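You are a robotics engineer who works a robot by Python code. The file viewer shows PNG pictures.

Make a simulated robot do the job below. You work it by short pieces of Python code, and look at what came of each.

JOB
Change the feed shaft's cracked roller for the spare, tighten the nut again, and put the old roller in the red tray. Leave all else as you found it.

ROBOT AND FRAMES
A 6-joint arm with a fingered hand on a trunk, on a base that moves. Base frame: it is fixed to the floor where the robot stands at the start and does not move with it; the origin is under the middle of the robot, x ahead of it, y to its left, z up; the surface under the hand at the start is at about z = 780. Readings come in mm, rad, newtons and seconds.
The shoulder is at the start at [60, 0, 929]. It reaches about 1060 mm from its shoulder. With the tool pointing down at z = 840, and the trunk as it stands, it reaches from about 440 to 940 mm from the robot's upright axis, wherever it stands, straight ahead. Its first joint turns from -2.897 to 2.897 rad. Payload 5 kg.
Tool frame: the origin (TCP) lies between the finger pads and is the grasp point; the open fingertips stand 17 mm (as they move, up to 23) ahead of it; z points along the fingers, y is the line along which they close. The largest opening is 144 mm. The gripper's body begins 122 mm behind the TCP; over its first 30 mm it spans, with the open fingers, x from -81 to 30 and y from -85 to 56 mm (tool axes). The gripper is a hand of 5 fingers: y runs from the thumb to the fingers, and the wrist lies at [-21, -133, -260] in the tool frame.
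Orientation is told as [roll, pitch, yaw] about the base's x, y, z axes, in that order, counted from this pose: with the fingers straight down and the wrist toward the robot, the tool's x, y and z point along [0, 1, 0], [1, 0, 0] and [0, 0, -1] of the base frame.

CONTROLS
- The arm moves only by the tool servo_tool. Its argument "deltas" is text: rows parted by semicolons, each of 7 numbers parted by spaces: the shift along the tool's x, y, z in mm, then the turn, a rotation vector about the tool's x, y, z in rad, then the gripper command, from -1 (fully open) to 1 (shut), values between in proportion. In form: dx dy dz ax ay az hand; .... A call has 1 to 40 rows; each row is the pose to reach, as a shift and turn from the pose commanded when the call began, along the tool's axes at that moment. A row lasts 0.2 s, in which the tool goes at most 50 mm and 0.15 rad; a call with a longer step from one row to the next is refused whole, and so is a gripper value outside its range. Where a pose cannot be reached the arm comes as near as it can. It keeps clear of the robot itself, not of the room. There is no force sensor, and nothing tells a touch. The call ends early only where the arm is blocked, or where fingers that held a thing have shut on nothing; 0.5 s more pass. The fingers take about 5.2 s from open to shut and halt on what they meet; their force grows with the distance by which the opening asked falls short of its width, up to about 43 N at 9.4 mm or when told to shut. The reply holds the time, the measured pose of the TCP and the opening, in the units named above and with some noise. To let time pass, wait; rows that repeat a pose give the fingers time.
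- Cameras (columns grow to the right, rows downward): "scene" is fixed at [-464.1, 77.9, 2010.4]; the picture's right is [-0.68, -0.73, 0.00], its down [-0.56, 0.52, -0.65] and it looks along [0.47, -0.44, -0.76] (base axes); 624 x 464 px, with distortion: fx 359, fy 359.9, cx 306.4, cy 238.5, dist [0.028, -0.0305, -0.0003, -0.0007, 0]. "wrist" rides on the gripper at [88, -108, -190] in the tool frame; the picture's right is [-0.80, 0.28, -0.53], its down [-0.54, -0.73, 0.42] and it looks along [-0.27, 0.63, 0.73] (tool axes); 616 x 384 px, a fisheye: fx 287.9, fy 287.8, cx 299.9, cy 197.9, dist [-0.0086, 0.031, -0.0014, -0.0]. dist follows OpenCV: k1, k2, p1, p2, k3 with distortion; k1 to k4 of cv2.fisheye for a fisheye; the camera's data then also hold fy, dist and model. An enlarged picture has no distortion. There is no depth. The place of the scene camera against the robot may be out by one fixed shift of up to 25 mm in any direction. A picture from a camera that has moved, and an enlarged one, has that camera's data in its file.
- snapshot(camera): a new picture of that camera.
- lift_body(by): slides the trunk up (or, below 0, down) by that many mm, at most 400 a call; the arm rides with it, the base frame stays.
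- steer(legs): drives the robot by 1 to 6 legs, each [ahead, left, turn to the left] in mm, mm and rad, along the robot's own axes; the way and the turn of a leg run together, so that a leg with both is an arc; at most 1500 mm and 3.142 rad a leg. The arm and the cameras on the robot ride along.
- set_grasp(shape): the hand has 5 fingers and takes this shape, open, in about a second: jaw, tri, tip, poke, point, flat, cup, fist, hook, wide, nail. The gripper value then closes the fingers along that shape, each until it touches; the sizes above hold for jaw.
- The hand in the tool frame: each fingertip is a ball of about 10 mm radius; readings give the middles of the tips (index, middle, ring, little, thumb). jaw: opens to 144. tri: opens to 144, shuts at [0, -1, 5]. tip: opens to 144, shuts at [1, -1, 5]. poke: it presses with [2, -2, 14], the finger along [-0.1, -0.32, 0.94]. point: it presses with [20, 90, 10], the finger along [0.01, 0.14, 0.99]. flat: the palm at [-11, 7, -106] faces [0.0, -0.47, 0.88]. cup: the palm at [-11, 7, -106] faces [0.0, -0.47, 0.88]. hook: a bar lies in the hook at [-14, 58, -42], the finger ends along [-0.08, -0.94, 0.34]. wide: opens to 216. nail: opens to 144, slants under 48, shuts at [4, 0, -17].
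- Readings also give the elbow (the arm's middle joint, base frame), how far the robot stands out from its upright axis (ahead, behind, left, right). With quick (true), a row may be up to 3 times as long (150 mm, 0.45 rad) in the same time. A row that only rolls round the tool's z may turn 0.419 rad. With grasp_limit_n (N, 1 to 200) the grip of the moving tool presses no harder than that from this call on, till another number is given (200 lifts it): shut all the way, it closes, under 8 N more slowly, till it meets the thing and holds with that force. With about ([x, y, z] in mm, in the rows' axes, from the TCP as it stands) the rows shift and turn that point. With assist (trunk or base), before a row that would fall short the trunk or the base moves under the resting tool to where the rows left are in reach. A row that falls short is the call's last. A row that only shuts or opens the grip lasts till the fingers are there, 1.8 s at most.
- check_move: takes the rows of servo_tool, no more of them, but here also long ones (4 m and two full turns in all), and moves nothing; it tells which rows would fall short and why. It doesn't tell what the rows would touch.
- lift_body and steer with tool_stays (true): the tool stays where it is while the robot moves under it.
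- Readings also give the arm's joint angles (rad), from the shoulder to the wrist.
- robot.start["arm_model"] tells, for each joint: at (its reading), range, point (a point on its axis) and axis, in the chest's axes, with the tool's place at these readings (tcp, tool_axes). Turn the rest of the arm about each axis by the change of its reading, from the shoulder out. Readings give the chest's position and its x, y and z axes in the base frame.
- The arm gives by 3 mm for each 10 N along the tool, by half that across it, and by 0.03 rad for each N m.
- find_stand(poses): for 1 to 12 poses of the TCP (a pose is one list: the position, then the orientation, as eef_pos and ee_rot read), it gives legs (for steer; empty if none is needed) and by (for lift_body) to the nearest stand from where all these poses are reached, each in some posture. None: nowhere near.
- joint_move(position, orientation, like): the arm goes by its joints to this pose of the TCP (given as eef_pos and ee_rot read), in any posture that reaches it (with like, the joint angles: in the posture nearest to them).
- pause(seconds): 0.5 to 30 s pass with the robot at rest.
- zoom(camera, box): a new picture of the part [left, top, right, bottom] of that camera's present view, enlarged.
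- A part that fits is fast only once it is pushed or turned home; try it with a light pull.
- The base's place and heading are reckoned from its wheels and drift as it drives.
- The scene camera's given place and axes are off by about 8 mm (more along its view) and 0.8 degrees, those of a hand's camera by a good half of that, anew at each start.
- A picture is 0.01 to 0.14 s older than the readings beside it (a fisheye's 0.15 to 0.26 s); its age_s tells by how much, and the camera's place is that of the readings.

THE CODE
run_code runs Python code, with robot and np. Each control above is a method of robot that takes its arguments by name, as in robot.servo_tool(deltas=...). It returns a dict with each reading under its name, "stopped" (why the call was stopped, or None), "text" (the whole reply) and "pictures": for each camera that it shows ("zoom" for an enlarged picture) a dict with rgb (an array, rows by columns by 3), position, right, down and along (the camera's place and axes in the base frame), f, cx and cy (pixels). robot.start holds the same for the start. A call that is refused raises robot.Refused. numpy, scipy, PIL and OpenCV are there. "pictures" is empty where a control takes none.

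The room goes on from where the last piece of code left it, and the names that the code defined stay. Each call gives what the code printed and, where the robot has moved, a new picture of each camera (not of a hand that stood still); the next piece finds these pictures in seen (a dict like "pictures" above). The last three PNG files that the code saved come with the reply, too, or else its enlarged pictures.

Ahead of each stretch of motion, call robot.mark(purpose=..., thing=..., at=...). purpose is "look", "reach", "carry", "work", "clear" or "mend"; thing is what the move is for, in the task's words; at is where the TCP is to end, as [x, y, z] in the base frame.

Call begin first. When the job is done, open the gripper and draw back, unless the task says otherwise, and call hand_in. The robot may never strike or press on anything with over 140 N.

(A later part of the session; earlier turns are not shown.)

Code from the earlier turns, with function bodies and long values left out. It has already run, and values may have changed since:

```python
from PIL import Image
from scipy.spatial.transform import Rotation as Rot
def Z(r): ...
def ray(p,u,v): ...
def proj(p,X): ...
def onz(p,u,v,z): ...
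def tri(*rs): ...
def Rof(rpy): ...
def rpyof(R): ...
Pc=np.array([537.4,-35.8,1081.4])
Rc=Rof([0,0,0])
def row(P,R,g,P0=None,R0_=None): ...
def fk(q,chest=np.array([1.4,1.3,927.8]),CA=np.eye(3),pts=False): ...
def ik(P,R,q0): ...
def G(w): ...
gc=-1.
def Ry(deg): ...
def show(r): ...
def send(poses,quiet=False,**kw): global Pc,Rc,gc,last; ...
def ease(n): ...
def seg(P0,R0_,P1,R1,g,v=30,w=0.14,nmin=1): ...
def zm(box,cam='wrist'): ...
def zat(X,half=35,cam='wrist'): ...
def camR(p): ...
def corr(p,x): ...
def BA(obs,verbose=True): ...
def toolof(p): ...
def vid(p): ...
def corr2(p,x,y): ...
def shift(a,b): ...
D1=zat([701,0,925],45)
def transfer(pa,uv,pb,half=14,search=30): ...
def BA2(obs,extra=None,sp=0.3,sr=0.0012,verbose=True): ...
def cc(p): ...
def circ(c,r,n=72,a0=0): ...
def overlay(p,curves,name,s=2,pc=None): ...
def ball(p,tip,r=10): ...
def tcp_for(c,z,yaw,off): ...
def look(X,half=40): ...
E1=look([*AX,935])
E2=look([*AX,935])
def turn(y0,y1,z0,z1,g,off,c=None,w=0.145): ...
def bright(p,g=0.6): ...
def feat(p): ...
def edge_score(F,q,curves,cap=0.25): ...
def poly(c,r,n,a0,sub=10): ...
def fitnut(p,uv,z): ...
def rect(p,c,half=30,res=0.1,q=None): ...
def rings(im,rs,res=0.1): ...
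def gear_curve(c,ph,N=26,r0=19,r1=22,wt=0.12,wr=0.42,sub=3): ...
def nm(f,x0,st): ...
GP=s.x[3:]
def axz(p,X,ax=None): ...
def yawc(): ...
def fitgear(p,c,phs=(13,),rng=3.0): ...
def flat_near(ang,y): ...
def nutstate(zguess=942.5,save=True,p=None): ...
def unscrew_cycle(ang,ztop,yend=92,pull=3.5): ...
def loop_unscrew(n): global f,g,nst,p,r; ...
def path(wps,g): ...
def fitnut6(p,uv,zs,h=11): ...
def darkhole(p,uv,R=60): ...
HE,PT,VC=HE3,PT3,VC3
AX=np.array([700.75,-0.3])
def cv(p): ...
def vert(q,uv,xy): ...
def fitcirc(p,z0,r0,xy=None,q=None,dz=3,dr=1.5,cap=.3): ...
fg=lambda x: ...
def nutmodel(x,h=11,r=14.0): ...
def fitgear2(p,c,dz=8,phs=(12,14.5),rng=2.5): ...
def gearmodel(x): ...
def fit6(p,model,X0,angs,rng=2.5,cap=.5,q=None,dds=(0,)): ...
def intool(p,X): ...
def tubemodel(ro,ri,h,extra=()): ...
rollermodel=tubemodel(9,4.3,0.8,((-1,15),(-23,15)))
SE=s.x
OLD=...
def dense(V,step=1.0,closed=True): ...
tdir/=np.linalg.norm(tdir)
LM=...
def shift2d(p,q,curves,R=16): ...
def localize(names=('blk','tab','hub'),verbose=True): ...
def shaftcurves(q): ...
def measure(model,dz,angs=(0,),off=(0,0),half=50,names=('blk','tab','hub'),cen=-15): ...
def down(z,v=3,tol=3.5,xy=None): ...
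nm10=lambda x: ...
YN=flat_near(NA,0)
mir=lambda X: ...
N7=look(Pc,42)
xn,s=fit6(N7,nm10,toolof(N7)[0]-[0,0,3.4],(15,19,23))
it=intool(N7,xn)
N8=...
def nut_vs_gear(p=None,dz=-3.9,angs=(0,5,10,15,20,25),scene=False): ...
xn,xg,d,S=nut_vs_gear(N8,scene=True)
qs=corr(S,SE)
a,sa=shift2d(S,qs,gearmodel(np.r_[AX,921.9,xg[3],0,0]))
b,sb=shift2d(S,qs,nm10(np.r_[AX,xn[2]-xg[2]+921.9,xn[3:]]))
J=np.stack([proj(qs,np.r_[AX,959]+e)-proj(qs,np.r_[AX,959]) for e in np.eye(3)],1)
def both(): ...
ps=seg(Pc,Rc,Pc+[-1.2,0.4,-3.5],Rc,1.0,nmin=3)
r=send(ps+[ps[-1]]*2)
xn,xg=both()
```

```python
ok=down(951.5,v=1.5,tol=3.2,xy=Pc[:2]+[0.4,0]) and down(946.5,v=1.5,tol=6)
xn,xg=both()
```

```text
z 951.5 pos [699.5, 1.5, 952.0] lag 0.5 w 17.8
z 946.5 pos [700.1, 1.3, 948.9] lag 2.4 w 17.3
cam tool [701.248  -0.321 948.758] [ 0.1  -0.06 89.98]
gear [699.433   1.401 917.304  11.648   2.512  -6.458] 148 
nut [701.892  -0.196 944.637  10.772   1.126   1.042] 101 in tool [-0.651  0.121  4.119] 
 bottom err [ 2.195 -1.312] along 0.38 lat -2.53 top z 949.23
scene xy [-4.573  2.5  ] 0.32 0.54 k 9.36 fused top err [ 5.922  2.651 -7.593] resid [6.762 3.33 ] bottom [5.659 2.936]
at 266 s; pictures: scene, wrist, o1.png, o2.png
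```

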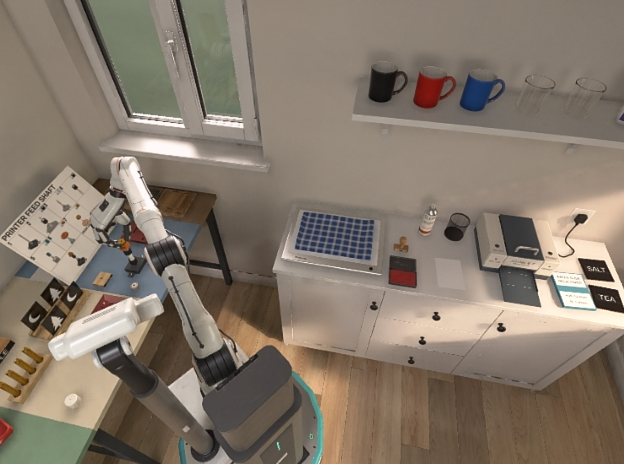

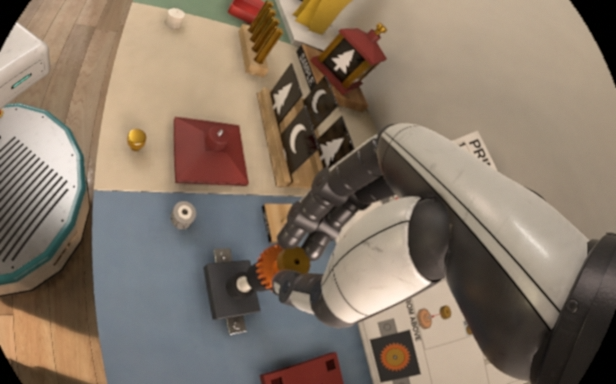

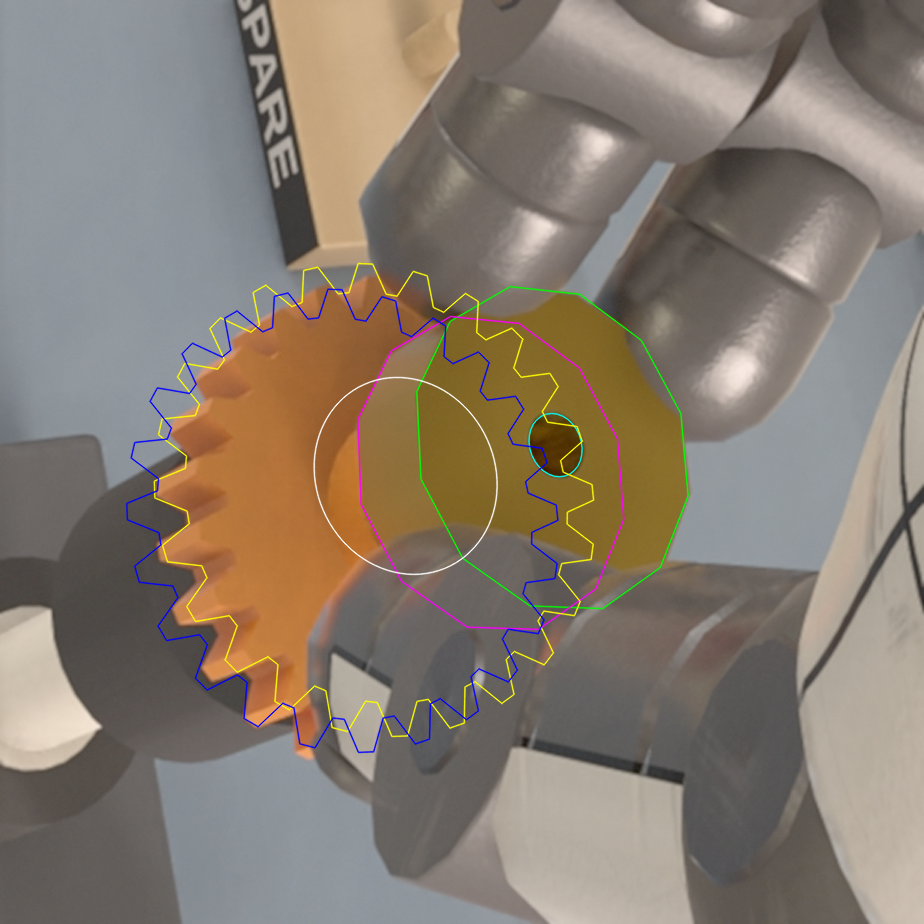

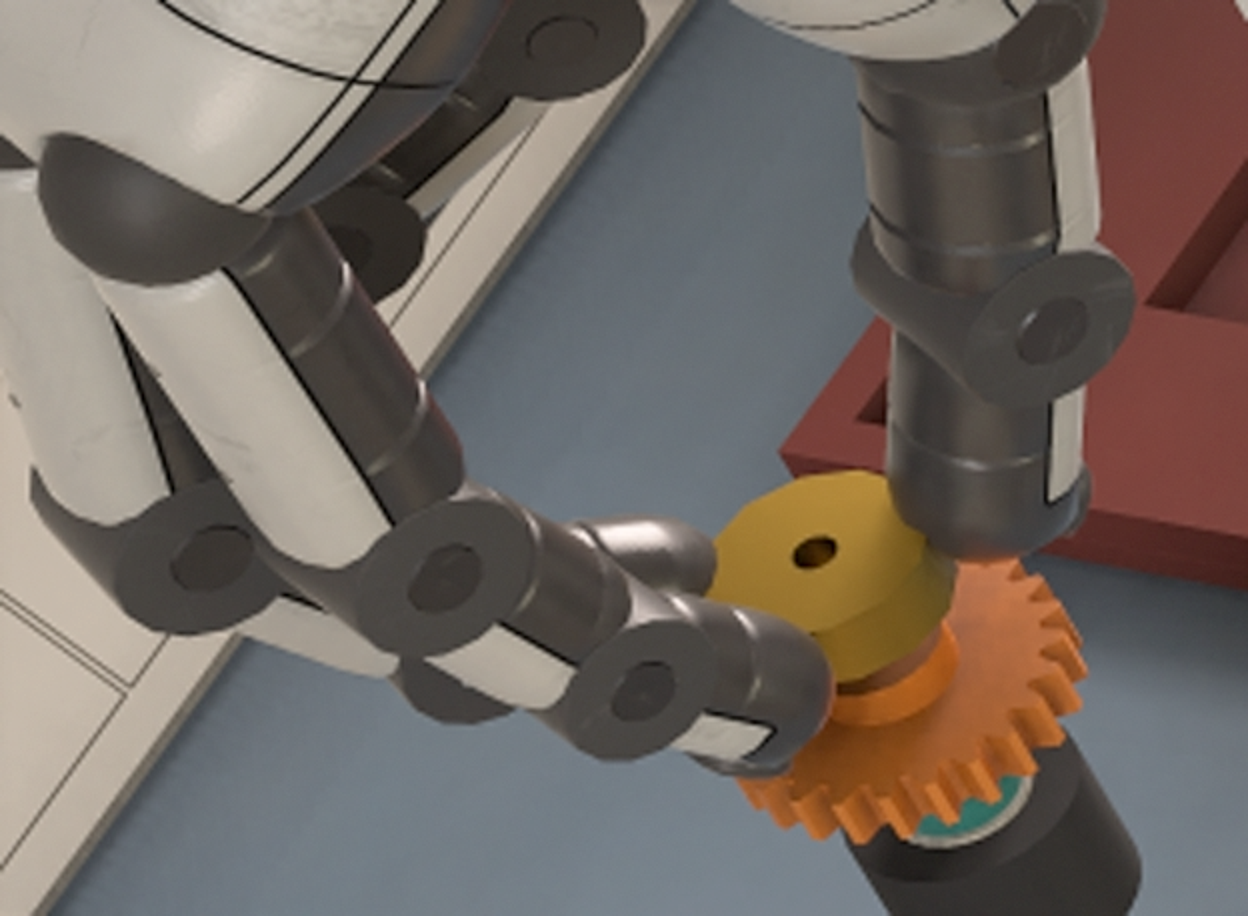

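```python
def nutstate(zguess,save=True,p=None):
    p=look([*AX,936]) if p is None else p
    q=cc(p);F=feat(p)
    cand=sorted(((-edge_score(F,q,[circ([AX[0]+dx,AX[1]+dy,zguess],13.6,72),circ([AX[0]+dx,AX[1]+dy,zguess],2.7,40)],.6),dx,dy) for dx in np.arange(-5,5.1,.25) for dy in np.arange(-5,5.1,.25)))[:3]
    f=max([fitnut(p,proj(q,[AX[0]+dx,AX[1]+dy,zguess]),zguess) for _,dx,dy in cand],key=lambda t:t[2])
    uv=proj(q,[*f[0],zguess])
    fg=lambda x:-edge_score(F,q,[gear_curve([x[0],x[1],921.9],x[2],24,*GP),gear_curve([x[0],x[1],913.9],x[2],24,*GP)],.5)
    b=min((nm(fg,[*onz(q,*uv,zz)[:2],a],[.2,.2,1]) for zz in np.arange(942,948,.8) for a in (9,12,15,18)),key=lambda s:s.fun)
    g=(b.x[:2],b.x[2],-b.fun);top=axz(p,[*f[0],zguess],g[0])
    print('gear',g,'nut ang',round(f[1],1),'score',round(f[2]),'nut top',top)
    if save: overlay(bright(p),[gear_curve([*g[0],921.9],g[1],24,*GP),circ([*f[0],zguess],13.9,12,f[1])],'o1.png',s=1.5)
    return p,f,g,top[0]
print('reference, as found:');nutstate(942.8,False,D1);nutstate(942.8,False,E1);nutstate(942.8,False,E2)
print('now:');p,f,g,top=nutstate(946.3,False)
CC=np.array([700.4,0.4])
ps=turn(90,-90,946.5,946.8,1.0,[-0.6,0.1,0],c=CC)
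robot.mark(purpose='work',thing='nut',at=ps[-1][0].tolist())
r=send(ps)
p,f,g,top=nutstate(946)
```

```text
reference, as found:
gear (array([701.042,  -0.326]), np.float64(13.257157347912262), np.float64(215.71407051070543)) nut ang 5.5 score 115 nut top (np.float64(942.63), 0.03)
gear (array([701.889,   0.426]), np.float64(13.273229062361434), np.float64(202.1066038673681)) nut ang 5.7 score 114 nut top (np.float64(942.68), -0.0)
gear (array([701.98 ,  -0.369]), np.float64(13.227679089783127), np.float64(168.02295399704633)) nut ang 5.4 score 91 nut top (np.float64(942.75), 0.02)
now:
cam tool [701.248  -0.321 948.758] [ 0.1  -0.06 89.98]
gear (array([701.218,  -0.792]), np.float64(18.428468147828095), np.float64(175.87388266455707)) nut ang 10.9 score 78 nut top (np.float64(945.91), 0.1)
t 272.4 pos [700.5, -0.9, 948.1] rot [  0.11  -0.17 -90.07] w 16.2 stopped None
 tips [[13.4, 15.1, 4.5], [-13.8, 17.7, 5.0], [-35.9, -5.7, -93.0], [-52.5, -7.4, -100.0], [1.6, -22.0, 4.0]] 
 q [-0.213, 0.557, 0.0, 1.107, -1.286, 1.986, 1.145] chest [1.4, 0.3, 928.5] base [6.3, -2.4, -0.002]
 cmd [701.    0.5 946.8] [  0.   0. -90.]
cam tool [701.156  -0.838 946.693] [  0.16  -0.18 -90.17]
gear (array([701.811,   0.063]), np.float64(18.7029542723721), np.float64(191.51705677096834)) nut ang 12.8 score 78 nut top (np.float64(945.09), -0.06)
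at 272 s; pictures: scene, wrist, o1.png
```

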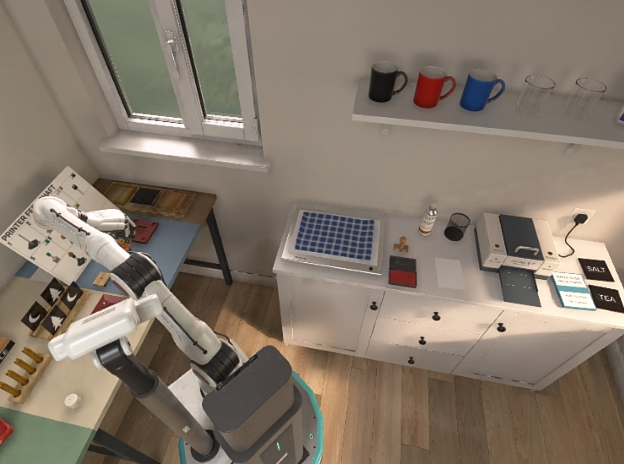

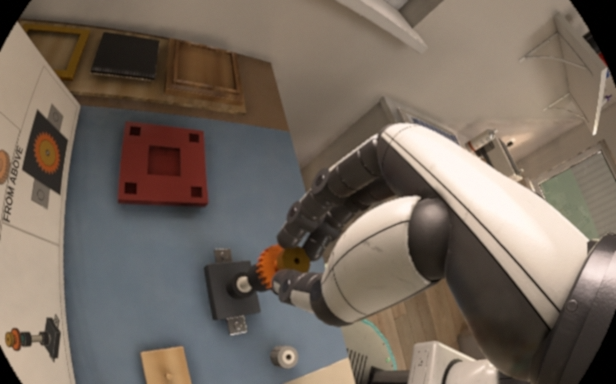

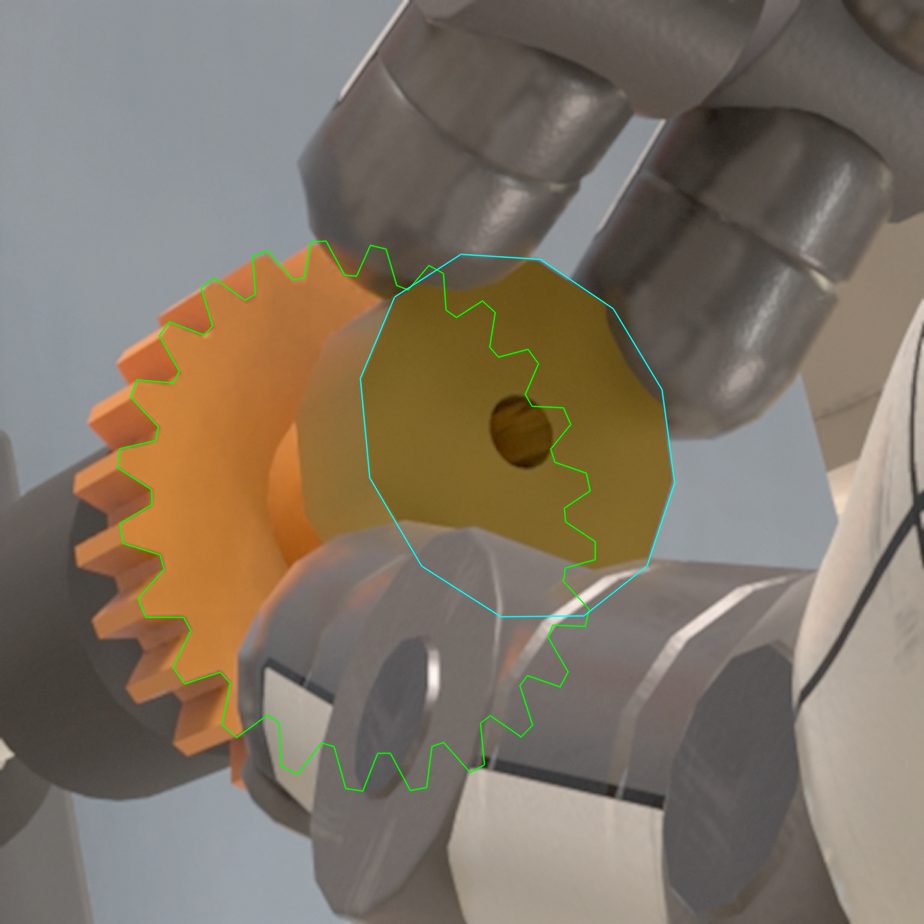

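```python
CC=np.array([700.6,0.2]);OFFN=np.array([0,0.8,0])
def screw_cycle(ang,ztop,stroke=180,force=15,press=1.2):
    y0=flat_near(ang,86);z=ztop-1.6
    P=np.r_[Pc[:2],max(z,Pc[2])]
    ps=turn(yawc(),y0,P[2],z,G(42),OFFN,c=CC)
    robot.mark(purpose='reach',thing='nut',at=ps[-1][0].tolist())
    r=send([(Pc,Rc,G(42))]+ps,quiet=True)
    if r['stopped']: return r
    ps=turn(y0,y0-stroke,z,z-press,1.0,OFFN,c=CC)
    robot.mark(purpose='work',thing='nut',at=ps[-1][0].tolist())
    return send([(Pc,Rc,1.0)]+ps,grasp_limit_n=force)
ns=1
def loop_screw(n,force=15):
    global ns,p,f,g,top,r
    for i in range(n):
        zt=945.8-0.4*ns;a0=f[1];st=flat_near(a0,86)+95
        r=screw_cycle(a0,zt,st,force);ns+=1
        p,f,g,top=nutstate(zt-0.4)
        slip=(f[1]-(a0-st)+15)%30-15
        print('== stroke',ns,round(st,1),'top',top,'expected',round(zt-0.4,2),'slip',round(slip,1),'yaw lag',round(np.degrees(r['ee_rot'][2])-yawc(),2))
        if r['stopped'] or abs(top-(zt-0.4))>0.7 or abs(slip)>6 or not 14<r['width']<23: break
loop_screw(3)
```

```text
t 286.7 pos [700.0, 1.0, 943.8] rot [  0.63  -0.11 -94.77] w 14.3 stopped None
 tips [[11.7, 17.8, 5.5], [-12.7, 17.0, 6.6], [-35.0, -5.8, -93.0], [-51.6, -8.0, -99.7], [-0.4, -21.3, 2.9]] 
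 q [-0.213, 0.585, 0.0, 1.073, -1.311, 2.051, 1.18] chest [1.4, 1.0, 928.6] base [6.3, -2.4, -0.002]
 cmd [700.67    0.997 942.6  ] [  0.   0. -95.]
cam tool [700.887   0.622 942.982] [  0.7   -0.13 -94.79]
gear (array([702.204,  -0.315]), np.float64(15.804153982192798), np.float64(186.61343137392225)) nut ang 14.3 score 89 nut top (np.float64(945.01), 0.1)
== stroke 2 182.8 top 945.01 expected 945.0 slip 4.3 yaw lag 0.23
t 301.3 pos [699.6, 2.5, 943.4] rot [  0.46   0.06 -95.05] w 15.7 stopped None
 tips [[13.5, 17.6, 6.0], [-13.3, 18.0, 4.6], [-36.7, -6.3, -93.0], [-51.6, -6.8, -99.5], [-0.4, -18.8, 3.7]] 
 q [-0.213, 0.588, 0.0, 1.07, -1.309, 2.058, 1.178] chest [0.9, 0.6, 928.4] base [6.3, -2.4, -0.002]
 cmd [700.67    0.997 942.2  ] [  0.   0. -95.]
cam tool [698.708   1.716 942.091] [  0.49   0.09 -95.05]
gear (array([700.173,  -0.645]), np.float64(16.557516596741443), np.float64(184.09104725205202)) nut ang 14.5 score 94 nut top (np.float64(944.71), -0.14)
== stroke 3 184.3 top 944.71 expected 944.6 slip 4.5 yaw lag -0.05
t 315.8 pos [700.0, 2.0, 942.4] rot [ -0.06  -0.23 -95.23] w 15.6 stopped None
 tips [[11.7, 18.2, 5.5], [-12.8, 17.0, 5.2], [-35.9, -6.1, -93.3], [-52.1, -7.5, -101.2], [-1.2, -20.1, 4.1]] 
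 q [-0.213, 0.6, 0.0, 1.054, -1.323, 2.075, 1.162] chest [0.2, 0.7, 929.2] base [6.3, -2.4, -0.002]
 cmd [700.67    0.997 941.8  ] [  0.   0. -95.]
cam tool [700.619   0.202 941.619] [  0.13  -0.22 -95.29]
gear (array([701.549,  -1.151]), np.float64(17.982849270178114), np.float64(174.66982845598028)) nut ang 16.0 score 92 nut top (np.float64(943.99), -0.13)
== stroke 4 184.5 top 943.99 expected 944.2 slip 6.0 yaw lag -0.23
at 316 s; pictures: scene, wrist, o1.png
```

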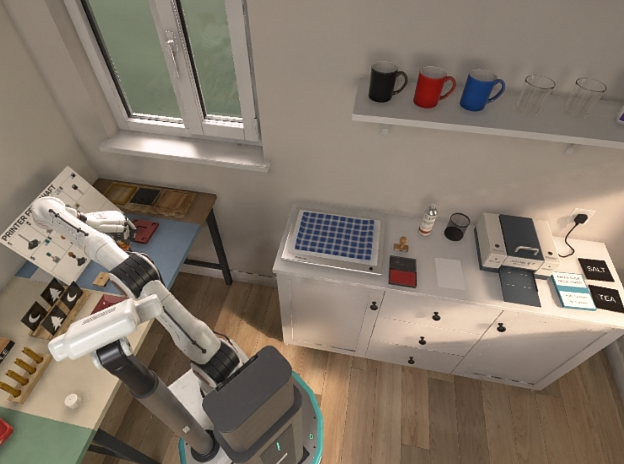

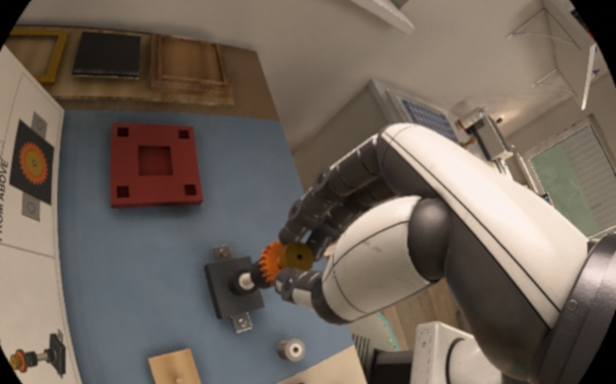

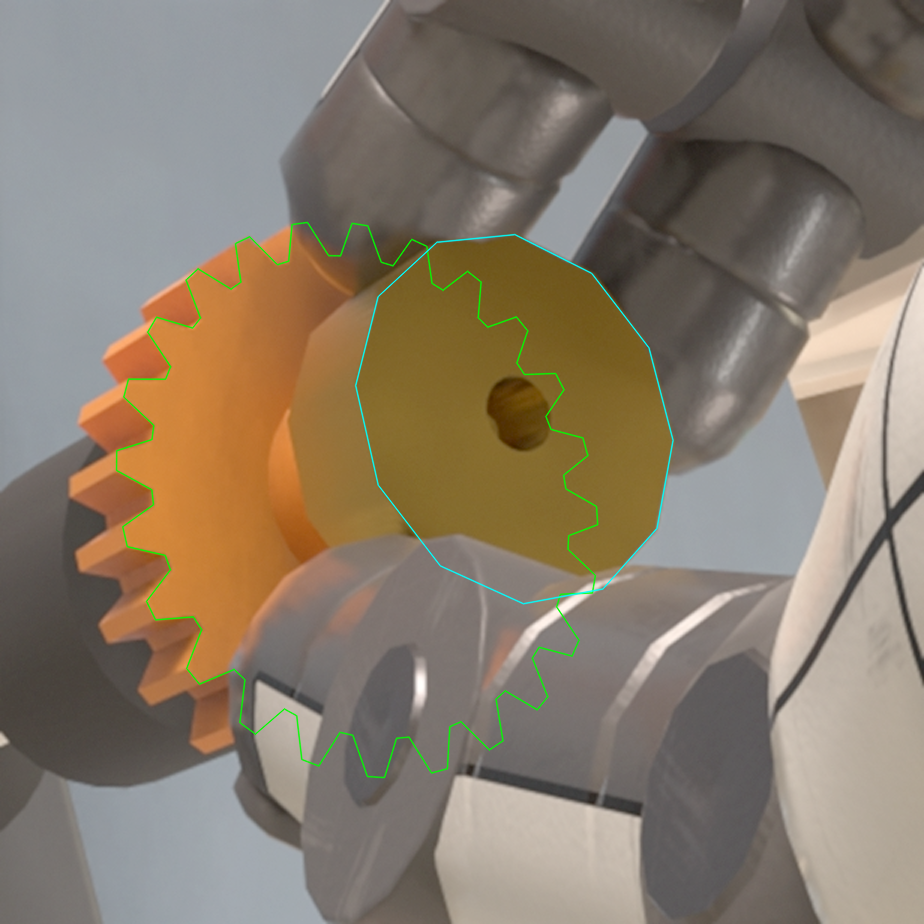

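```python
def loop_screw(n,force=15):
    global ns,p,f,g,top,r
    for i in range(n):
        zt=945.75-0.4*ns;a0=f[1];st=flat_near(a0,86)+95
        r=screw_cycle(a0,zt+0.4,st,force,press=0.8);ns+=1
        p,f,g,top=nutstate(zt-0.4)
        slip=(f[1]-(a0-st)+15)%30-15
        print('== stroke',ns,round(st,1),'top',top,'expected',round(zt-0.4,2),'slip',round(slip,1),'yaw lag',round(np.degrees(r['ee_rot'][2])-yawc(),2))
        if r['stopped'] or abs(top-(zt-0.4))>0.7 or abs(slip)>9 or not 13<r['width']<23 or top<942.95: break
loop_screw(3)
```

```text
t 330.3 pos [700.2, 2.4, 944.0] rot [  0.     0.17 -95.11] w 18.2 stopped None
 tips [[11.7, 17.0, 4.2], [-13.1, 17.6, 4.6], [-35.7, -6.2, -93.1], [-53.0, -8.2, -100.2], [0.2, -18.4, 3.5]] 
 q [-0.211, 0.597, 0.0, 1.056, -1.314, 2.072, 1.162] chest [2.3, 0.3, 928.8] base [6.3, -2.4, -0.002]
 cmd [700.67    0.997 942.15 ] [  0.   0. -95.]
cam tool [699.657   1.984 942.181] [  0.08   0.16 -95.12]
gear (array([701.043,  -0.254]), np.float64(2.568581651481333), np.float64(175.97033841348954)) nut ang 13.0 score 81 nut top (np.float64(943.67), -0.18)
== stroke 5 186.0 top 943.67 expected 943.75 slip 3.0 yaw lag -0.11
t 345.0 pos [698.9, 1.4, 944.1] rot [  0.23   0.06 -95.05] w 18.4 stopped None
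 tips [[12.5, 18.4, 4.4], [-12.4, 17.1, 4.3], [-36.2, -6.8, -93.2], [-51.5, -8.0, -100.3], [-0.6, -20.0, 3.4]] 
 q [-0.213, 0.595, 0.0, 1.059, -1.318, 2.07, 1.166] chest [1.2, 1.3, 928.1] base [6.3, -2.4, -0.002]
 cmd [700.67    0.997 941.75 ] [  0.   0. -95.]
cam tool [699.138   2.986 943.402] [  0.15  -0.01 -95.11]
gear (array([700.579,   0.917]), np.float64(16.656938508901074), np.float64(180.26735249146986)) nut ang 13.1 score 76 nut top (np.float64(943.49), -0.16)
== stroke 6 183.0 top 943.49 expected 943.35 slip 3.1 yaw lag -0.05
t 359.7 pos [698.3, 1.6, 941.7] rot [ -0.06   0.23 -94.94] w 18.4 stopped None
 tips [[12.3, 18.4, 5.1], [-13.2, 16.1, 6.3], [-35.6, -5.7, -93.1], [-52.1, -7.4, -100.6], [0.1, -19.9, 3.8]] 
 q [-0.209, 0.595, 0.0, 1.061, -1.311, 2.065, 1.164] chest [1.4, -0.0, 928.3] base [6.3, -2.4, -0.002]
 cmd [700.67    0.997 941.35 ] [  0.   0. -95.]
cam tool [700.292   1.425 941.653] [  0.     0.08 -95.05]
gear (array([701.782,   0.17 ]), np.float64(2.0330637923323502), np.float64(177.48847982227224)) nut ang 15.0 score 82 nut top (np.float64(942.96), -0.11)
== stroke 7 183.1 top 942.96 expected 942.95 slip 5.0 yaw lag 0.06
at 360 s; pictures: scene, wrist, o1.png
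```

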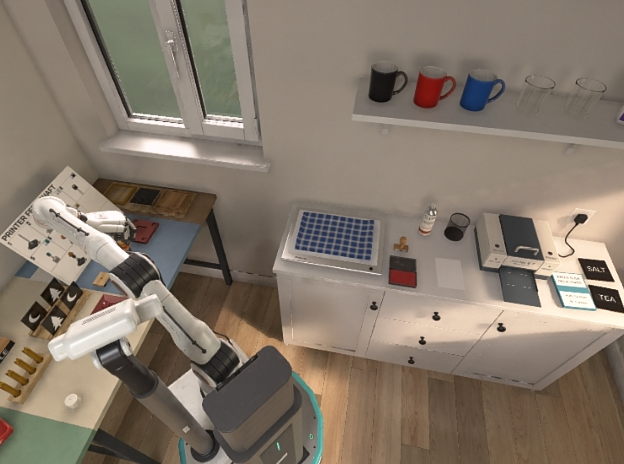

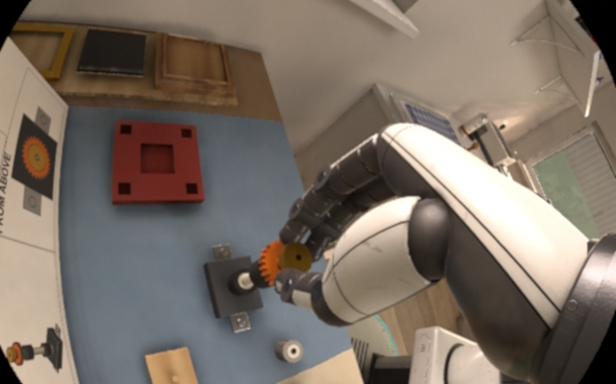

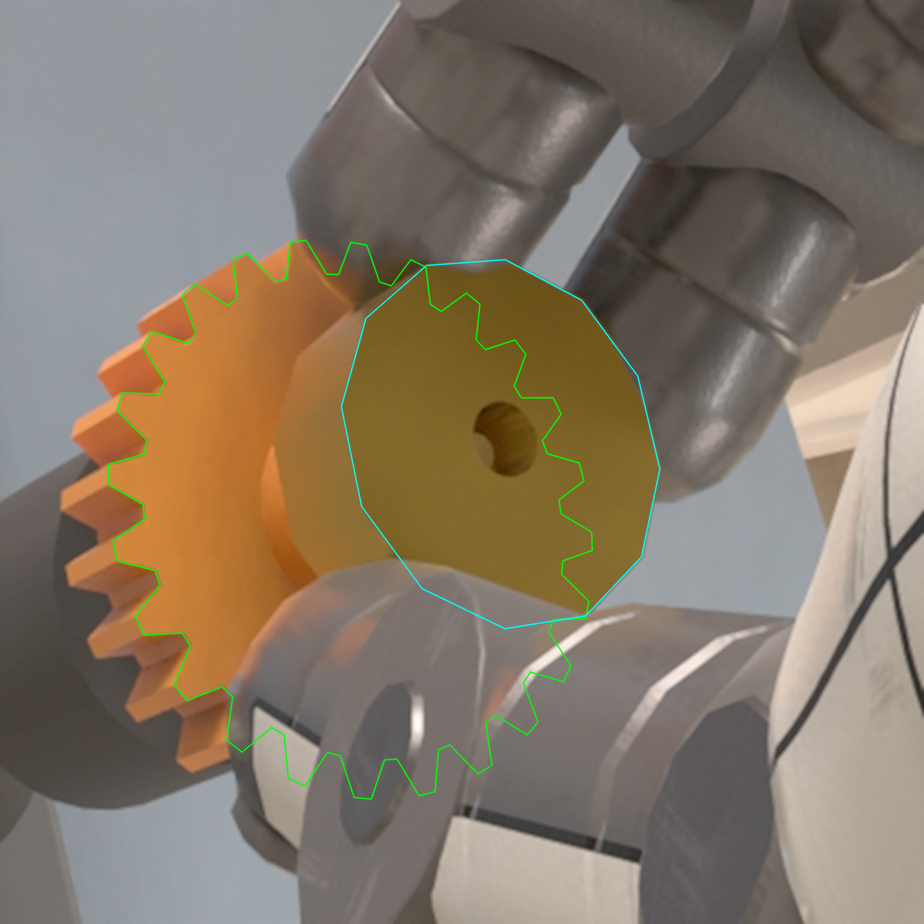

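```python
def regrip(ang,z,force,y=86):
    y0=flat_near(ang,y)
    ps=turn(yawc(),y0,Pc[2],z,G(42),OFFN,c=CC)
    robot.mark(purpose='reach',thing='nut',at=ps[-1][0].tolist())
    send([(Pc,Rc,G(42))]+ps,quiet=True)
    robot.mark(purpose='work',thing='nut',at=Pc.tolist())
    return send([(Pc,Rc,1.0)],grasp_limit_n=force)
def tstep(d,w=0.13):
    global p,f,g,top,r
    a0=f[1];ps=turn(yawc(),yawc()-d,Pc[2],Pc[2]-d/450,1.0,OFFN,c=CC,w=w)
    r=send(ps)
    p,f,g,top=nutstate(942.8)
    slip=(f[1]-(a0-d)+8)%30-8
    print('== step',d,'top',top,'nut ang',round(a0,1),'->',round(f[1],1),'slip',round(slip,1),'yaw lag',round(np.degrees(r['ee_rot'][2])-yawc(),2));return slip
r=regrip(f[1],941.3,25)
p,f,g,top=nutstate(942.9,False)
for d in (75,45,45):
    if abs(tstep(d))>7 or r['stopped']: break
```

```text
t 368.6 pos [701.6, -1.5, 943.4] rot [-0.06  0.06 89.73] w 18.5 stopped None
 tips [[12.7, 17.8, 5.7], [-13.1, 15.4, 5.1], [-34.5, -9.5, -85.0], [-51.2, -10.0, -94.1], [0.1, -21.1, 3.9]] 
 q [0.201, 0.717, 0.0, 0.864, -0.059, 2.065, -2.431] chest [1.2, 0.1, 927.8] base [6.3, -2.4, -0.002]
 cmd [700.6  -0.6 941.3] [ 0.    0.   90.03]
cam tool [702.26   -1.468 941.64 ] [-0.01 -0.01 89.54]
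gear (array([699.682,  -0.467]), np.float64(18.330718252832703), np.float64(176.68943403493654)) nut ang 15.1 score 85 nut top (np.float64(943.05), 0.01)
t 371.7 pos [699.8, -1.2, 940.6] rot [ 0.17  0.06 14.73] w 16.3 stopped None
 tips [[12.2, 17.0, 4.3], [-13.1, 15.4, 4.9], [-34.2, -5.9, -93.2], [-51.3, -7.3, -100.1], [-0.5, -21.7, 4.1]] 
 q [0.11, 0.208, 0.0, 1.613, 0.11, 0.857, -0.773] chest [0.3, 0.1, 928.2] base [6.3, -2.4, -0.002]
 cmd [699.827  -0.008 941.133] [ 0.    0.   15.03]
cam tool [700.804  -2.044 941.439] [ 0.35 -0.04 14.77]
gear (array([700.696,   0.123]), np.float64(17.761781974016408), np.float64(175.1348818392412)) nut ang 4.5 score 95 nut top (np.float64(943.0), 0.1)
== step 75 top 943.0 nut ang 15.1 -> 4.5 slip 4.4 yaw lag -0.31
t 373.6 pos [698.6, -0.9, 942.6] rot [  0.06  -0.17 -29.97] w 16.2 stopped None
 tips [[13.0, 16.7, 5.7], [-13.6, 16.3, 4.6], [-34.2, -5.9, -93.2], [-51.3, -7.3, -100.1], [-0.6, -20.1, 3.9]] 
 q [-0.093, 0.195, 0.0, 1.63, -0.747, 0.963, 0.607] chest [0.2, 0.2, 928.2] base [6.3, -2.4, -0.002]
 cmd [699.907   0.6   941.033] [  0.     0.   -29.97]
cam tool [698.76   -1.017 942.79 ] [  0.1   -0.07 -29.96]
gear (array([700.555,  -0.423]), np.float64(17.213589079449093), np.float64(183.10644013709611)) nut ang 20.1 score 87 nut top (np.float64(942.99), -0.18)
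== step 45 top 942.99 nut ang 4.5 -> 20.1 slip 0.6 yaw lag 0.0
t 375.5 pos [699.9, 1.8, 941.3] rot [ -0.06  -0.17 -75.  ] w 16.2 stopped None
 tips [[13.4, 16.6, 6.7], [-13.6, 16.3, 4.6], [-34.2, -5.9, -93.2], [-51.3, -7.3, -100.1], [-1.3, -20.1, 3.7]] 
 q [-0.209, 0.435, 0.0, 1.306, -1.168, 1.684, 1.121] chest [0.7, 0.4, 928.2] base [6.3, -2.4, -0.002]
 cmd [700.392   0.973 940.933] [  0.     0.   -74.97]
cam tool [699.853  -0.131 941.447] [  0.03  -0.1  -74.98]
gear (array([701.901,  -0.505]), np.float64(18.089588493945598), np.float64(183.4905268896346)) nut ang 6.2 score 80 nut top (np.float64(942.68), -0.14)
== step 45 top 942.68 nut ang 20.1 -> 6.2 slip 1.1 yaw lag -0.03
at 376 s; pictures: scene, wrist, o1.png
```

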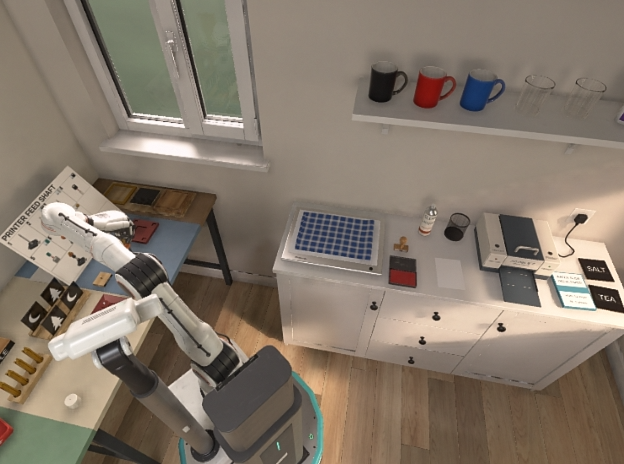

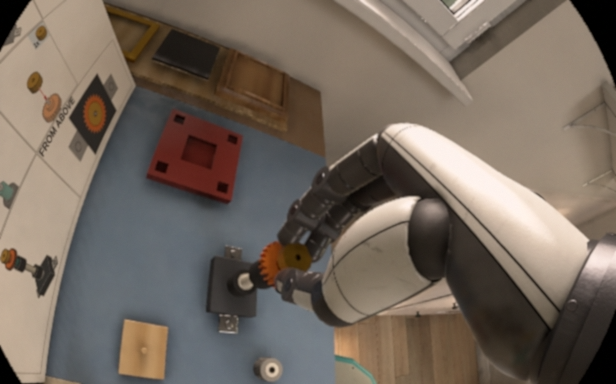

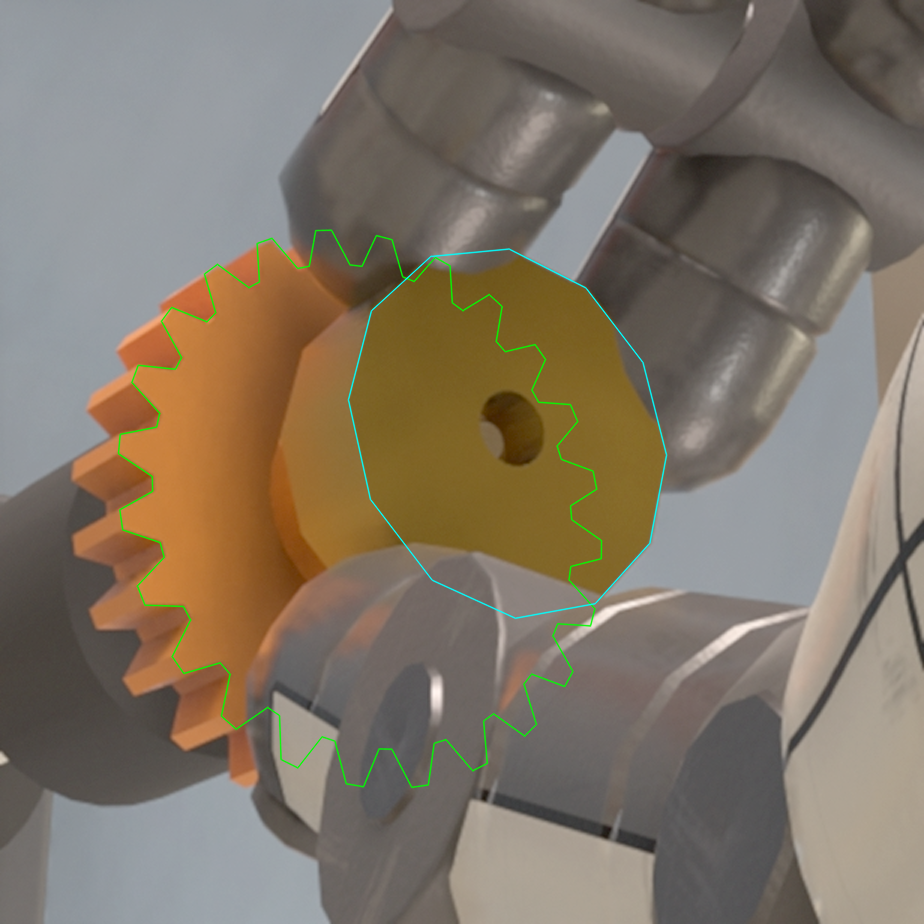

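```python
if abs(tstep(22))<7 and not r['stopped']:
    r=regrip(f[1],941.0,25)
    p,f,g,top=nutstate(942.7,False)
    for d in (45,45,45,45):
        if abs(tstep(d))>7 or r['stopped']: break
```

```text
t 376.9 pos [699.9, 0.6, 942.9] rot [  0.17  -0.29 -96.6 ] w 15.8 stopped None
 tips [[12.2, 17.1, 6.4], [-11.5, 17.2, 4.6], [-34.2, -5.9, -93.2], [-51.3, -7.3, -100.1], [-1.3, -20.1, 3.7]] 
 q [-0.213, 0.609, 0.0, 1.04, -1.333, 2.1, 1.168] chest [0.7, 0.5, 928.2] base [6.3, -2.4, -0.002]
 cmd [700.697   0.994 940.884] [  0.     0.   -96.97]
cam tool [700.996   2.02  941.452] [  0.24  -0.17 -96.62]
gear (array([701.671,   0.611]), np.float64(3.912382298883039), np.float64(178.6256936555245)) nut ang 21.2 score 73 nut top (np.float64(942.59), -0.05)
== step 22 top 942.59 nut ang 6.2 -> 21.2 slip 7.0 yaw lag 0.37
t 386.2 pos [702.4, -1.7, 939.9] rot [ 0.    0.23 95.86] w 18.9 stopped None
 tips [[11.6, 18.4, 5.1], [-13.0, 17.8, 4.3], [-34.6, -9.8, -87.2], [-50.6, -10.3, -95.2], [1.2, -18.6, 3.3]] 
 q [0.192, 0.789, 0.0, 0.749, -0.162, 2.217, -2.576] chest [0.7, -0.4, 928.6] base [6.3, -2.4, -0.002]
 cmd [700.686  -0.595 941.   ] [ 0.    0.   96.19]
cam tool [702.794  -3.264 939.949] [ 0.22  0.17 95.81]
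gear (array([700.269,  -1.104]), np.float64(18.204523118939548), np.float64(164.85863222152668)) nut ang 20.3 score 91 nut top (np.float64(942.64), -0.04)
t 388.3 pos [700.0, -4.7, 940.7] rot [-0.23  0.   51.51] w 17.0 stopped None
 tips [[12.6, 19.3, 5.8], [-14.5, 13.8, 2.4], [-36.2, -6.7, -93.4], [-52.9, -8.1, -100.8], [-5.4, -17.7, 3.0]] 
 q [0.206, 0.401, 0.0, 1.354, 0.253, 1.347, -1.686] chest [0.7, -0.6, 928.5] base [6.5, -2.5, -0.002]
 cmd [700.099  -0.423 940.9  ] [ 0.    0.   51.19]
cam tool [702.254  -3.959 940.482] [-0.13 -0.04 51.46]
gear (array([700.7  ,   0.213]), np.float64(18.375080466295685), np.float64(182.34105735735622)) nut ang 12.0 score 84 nut top (np.float64(942.67), -0.03)
== step 45 top 942.67 nut ang 20.3 -> 12.0 slip 6.7 yaw lag 0.32
t 390.5 pos [701.0, -4.4, 940.6] rot [-0.17  0.06  6.53] w 10.7 stopped None
 tips [[12.6, 17.7, 5.5], [-12.8, 8.8, 2.6], [-36.2, -6.7, -93.4], [-52.9, -8.1, -100.8], [-14.3, -10.4, 0.7]] 
 q [0.077, 0.185, 0.0, 1.646, -0.028, 0.791, -0.501] chest [1.5, -0.7, 928.2] base [6.3, -2.4, -0.002]
 cmd [699.805   0.114 940.8  ] [0.   0.   6.19]
cam tool [700.544  -4.963 940.75 ] [-0.02 -0.12  6.41]
gear (array([700.262,   0.607]), np.float64(18.415012102164123), np.float64(216.95044816236023)) nut ang 11.4 score 97 nut top (np.float64(942.76), -0.17)
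== step 45 top 942.76 nut ang 12.0 -> 11.4 slip 14.4 yaw lag 0.34
at 391 s; pictures: scene, wrist, o1.png
```

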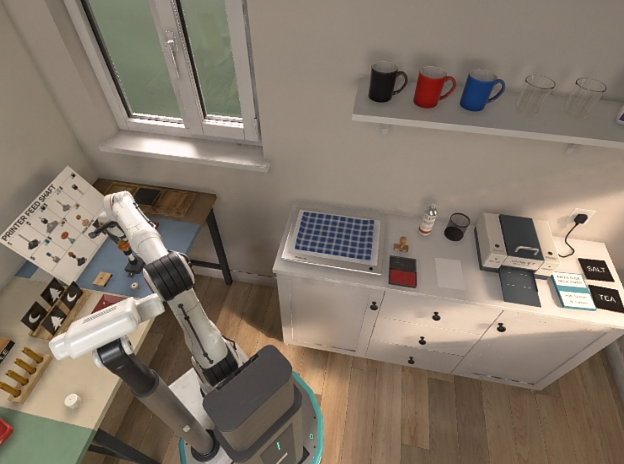

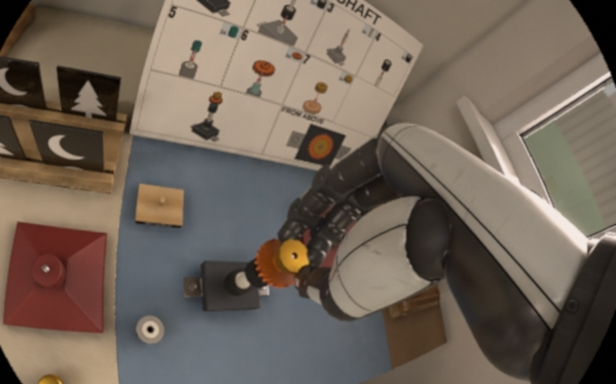

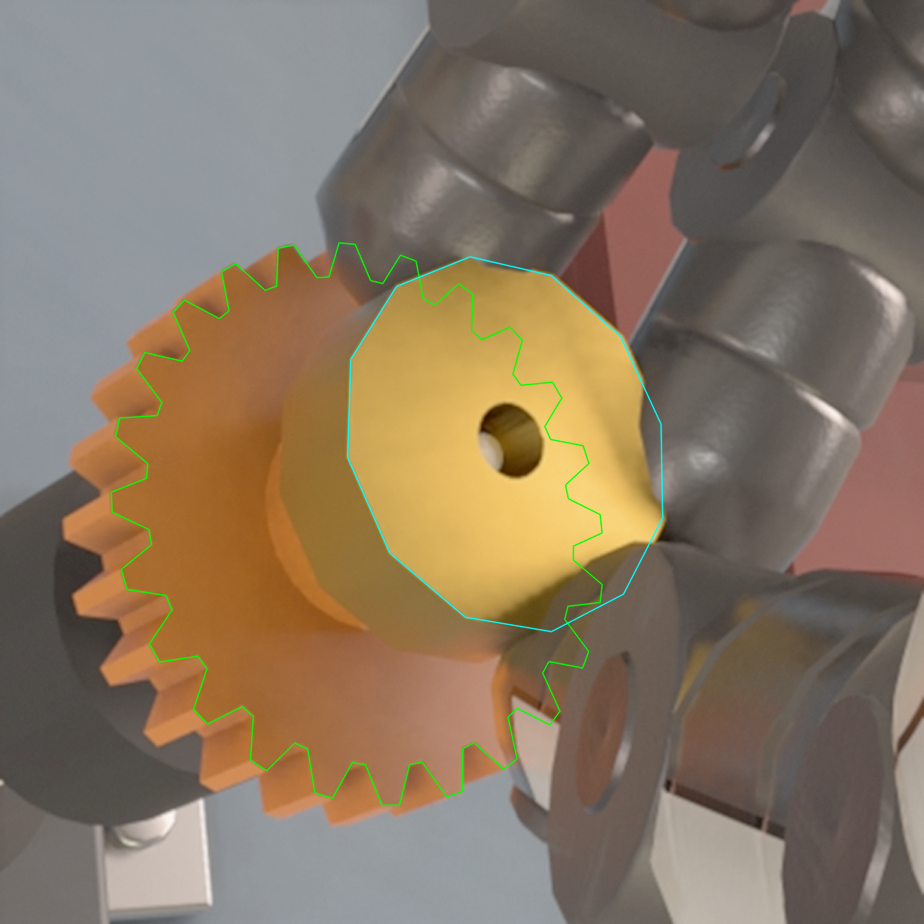

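```python
r=regrip(f[1],941.5,40,y=20)
p,f,g,top=nutstate(942.7,False)
tstep(18,w=0.08)
```

```text
t 394.3 pos [699.2, 0.3, 942.2] rot [ 0.    0.11 26.64] w 14.1 stopped None
 tips [[13.1, 15.2, 6.0], [-12.0, 15.7, 4.6], [-35.6, -10.3, -84.9], [-50.9, -11.1, -94.5], [-0.8, -20.6, 4.0]] 
 q [0.148, 0.253, 0.0, 1.555, 0.223, 0.983, -1.112] chest [1.2, -0.3, 928.7] base [6.3, -2.4, -0.002]
 cmd [699.884  -0.156 941.5  ] [ 0.    0.   26.44]
cam tool [699.616  -0.854 941.656] [ 0.11 -0.01 26.7 ]
gear (array([699.784,  -0.102]), np.float64(18.500108237294242), np.float64(162.73835439746807)) nut ang 11.5 score 84 nut top (np.float64(942.8), 0.01)
t 395.8 pos [698.0, 2.8, 941.2] rot [0.23 0.11 9.22] w 12.4 stopped None
 tips [[13.9, 11.4, 5.2], [-14.3, 17.6, 4.6], [-35.7, -6.1, -93.5], [-52.4, -7.4, -100.6], [-7.3, -20.5, 2.8]] 
 q [0.08, 0.19, 0.0, 1.637, 0.019, 0.812, -0.583] chest [1.3, 1.1, 928.8] base [6.3, -2.3, -0.002]
 cmd [699.809   0.083 941.46 ] [0.   0.   8.44]
cam tool [699.693   3.825 940.896] [0.26 0.11 9.28]
gear (array([701.14 ,   2.098]), np.float64(18.24628152247287), np.float64(183.56616061264714)) nut ang 12.1 score 111 nut top (np.float64(942.78), -0.12)
== step 18 top 942.78 nut ang 11.5 -> 12.1 slip 18.6 yaw lag 0.79
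at 396 s; pictures: scene, wrist, o1.png
```

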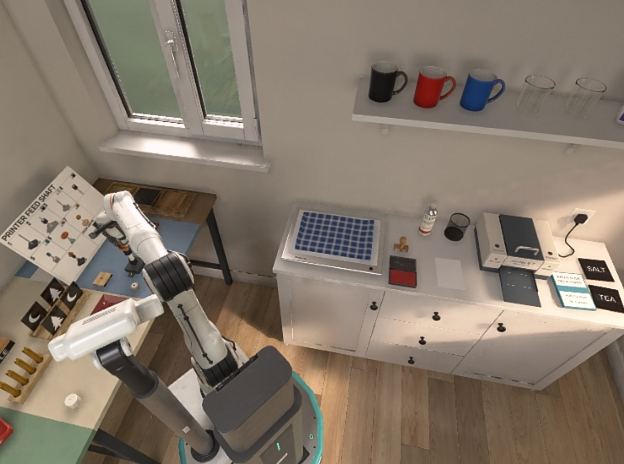

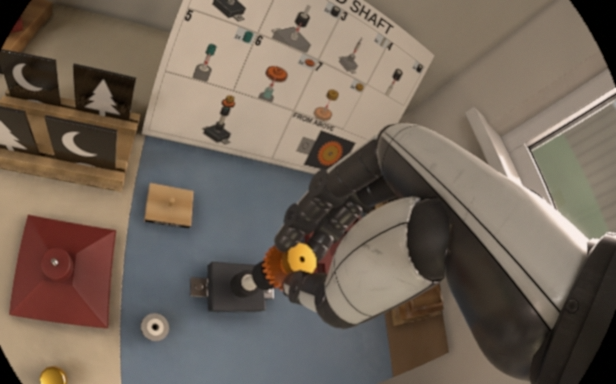

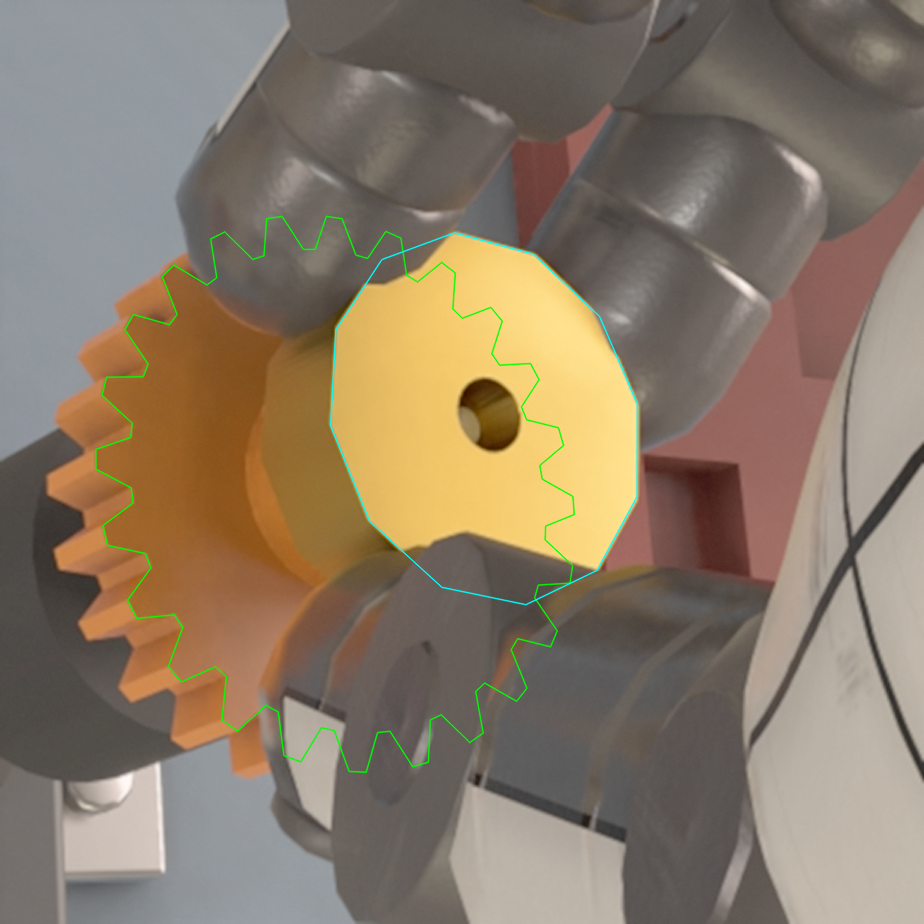

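```python
robot.mark(purpose='clear',thing='nut',at=[*Pc[:2],972])
r=send([(Pc,Rc,G(48))],quiet=True);print(r['width'])
PO=np.array([599.2,52.6,801.3])
robot.mark(purpose='reach',thing='old roller',at=PO.tolist())
ps=path([([*Pc[:2],972],yawc(),4),([610,46,962],0,7),([*PO[:2],885],0,4),([*PO[:2],824],0,4),(PO,0,4)],G(48))
r=send(ps+[ps[-1]])
R13=look(Pc,42)
xr,s=fit6(R13,rollermodel,OLD[:3],(0,));print(xr,s,intool(R13,xr))
overlay(bright(R13),rollermodel(xr),'o1.png',s=1.)
for yw in (125.6,100,80):
    rows=[row([599,53,900],Ry(0),gc),row([540,250,985],Ry(yw*.4),gc),row([420,500,985],Ry(yw*.8),gc),row([359,633,930],Ry(yw),gc),row([359,633,805],Ry(yw),gc)]
    print(yw,robot.check_move(deltas=';'.join(rows))['text'])
    q,e=ik(np.array([359,633,805]),Ry(yw),[-.9,.5,0,1.4,.3,1.2,-1.8]);print(q,e,fk(q,pts=True)[2][3:])
```

```text
46.9
t 402.5 pos [598.0, 53.0, 802.6] rot [-0.06  0.    0.11] w 46.9 stopped None
 tips [[11.9, 33.8, 6.0], [-13.0, 34.4, 6.2], [-35.7, -9.9, -77.6], [-51.3, -11.0, -88.6], [-0.1, -35.6, 3.9]] 
 q [-0.077, 0.044, 0.0, 2.178, -0.248, 0.323, 0.14] chest [1.4, 0.9, 928.8] base [6.3, -2.4, -0.002]
 cmd [599.2  52.6 801.3] [0. 0. 0.]
cam tool [598.399  51.966 802.175] [0.1  0.14 0.05]
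[599.547  51.484 803.397   0.96    0.127  -0.007] 268.2414536045086 [-0.48   1.145 -1.225]
125.6 every row is in reach
fingertips at the last pose, as now bent (base frame): [[329.0, 653.0, 800.0], [349.0, 668.0, 800.0], [393.0, 645.0, 884.0], [407.0, 654.0, 894.0], [380.0, 603.0, 802.0]]
[-0.938  0.73   0.     1.183  0.326  1.309 -1.9  ] 1.5619767000475756e-11 [array([ 217.602,  214.626, 1165.755]), array([ 298.551,  324.999, 1158.697]), array([ 453.943,  536.983, 1065.296]), array([ 429.439,  571.269, 1009.352])]
100 every row is in reach
fingertips at the last pose, as now bent (base frame): [[341.0, 664.0, 800.0], [366.0, 668.0, 800.0], [395.0, 629.0, 884.0], [412.0, 631.0, 894.0], [365.0, 597.0, 802.0]]
[-0.975  0.564  0.     1.451  0.435  0.871 -1.409] 1.5279405361286524e-12 [array([ 185.683,  184.837, 1206.12 ]), array([ 261.735,  296.903, 1185.092]), array([ 403.137,  505.373, 1065.286]), array([ 395.851,  546.893, 1009.352])]
80 every row is in reach
fingertips at the last pose, as now bent (base frame): [[353.0, 668.0, 800.0], [377.0, 664.0, 800.0], [391.0, 617.0, 884.0], [408.0, 613.0, 894.0], [352.0, 597.0, 802.0]]
[-1.034  0.48   0.     1.581  0.301  0.592 -0.846] 6.388606774645679e-12 [array([ 162.22 ,  171.084, 1223.839]), array([ 230.951,  286.487, 1196.583]), array([ 356.831,  497.96 , 1065.277]), array([ 364.178,  539.482, 1009.352])]
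at 403 s; pictures: scene, wrist, o1.png
```

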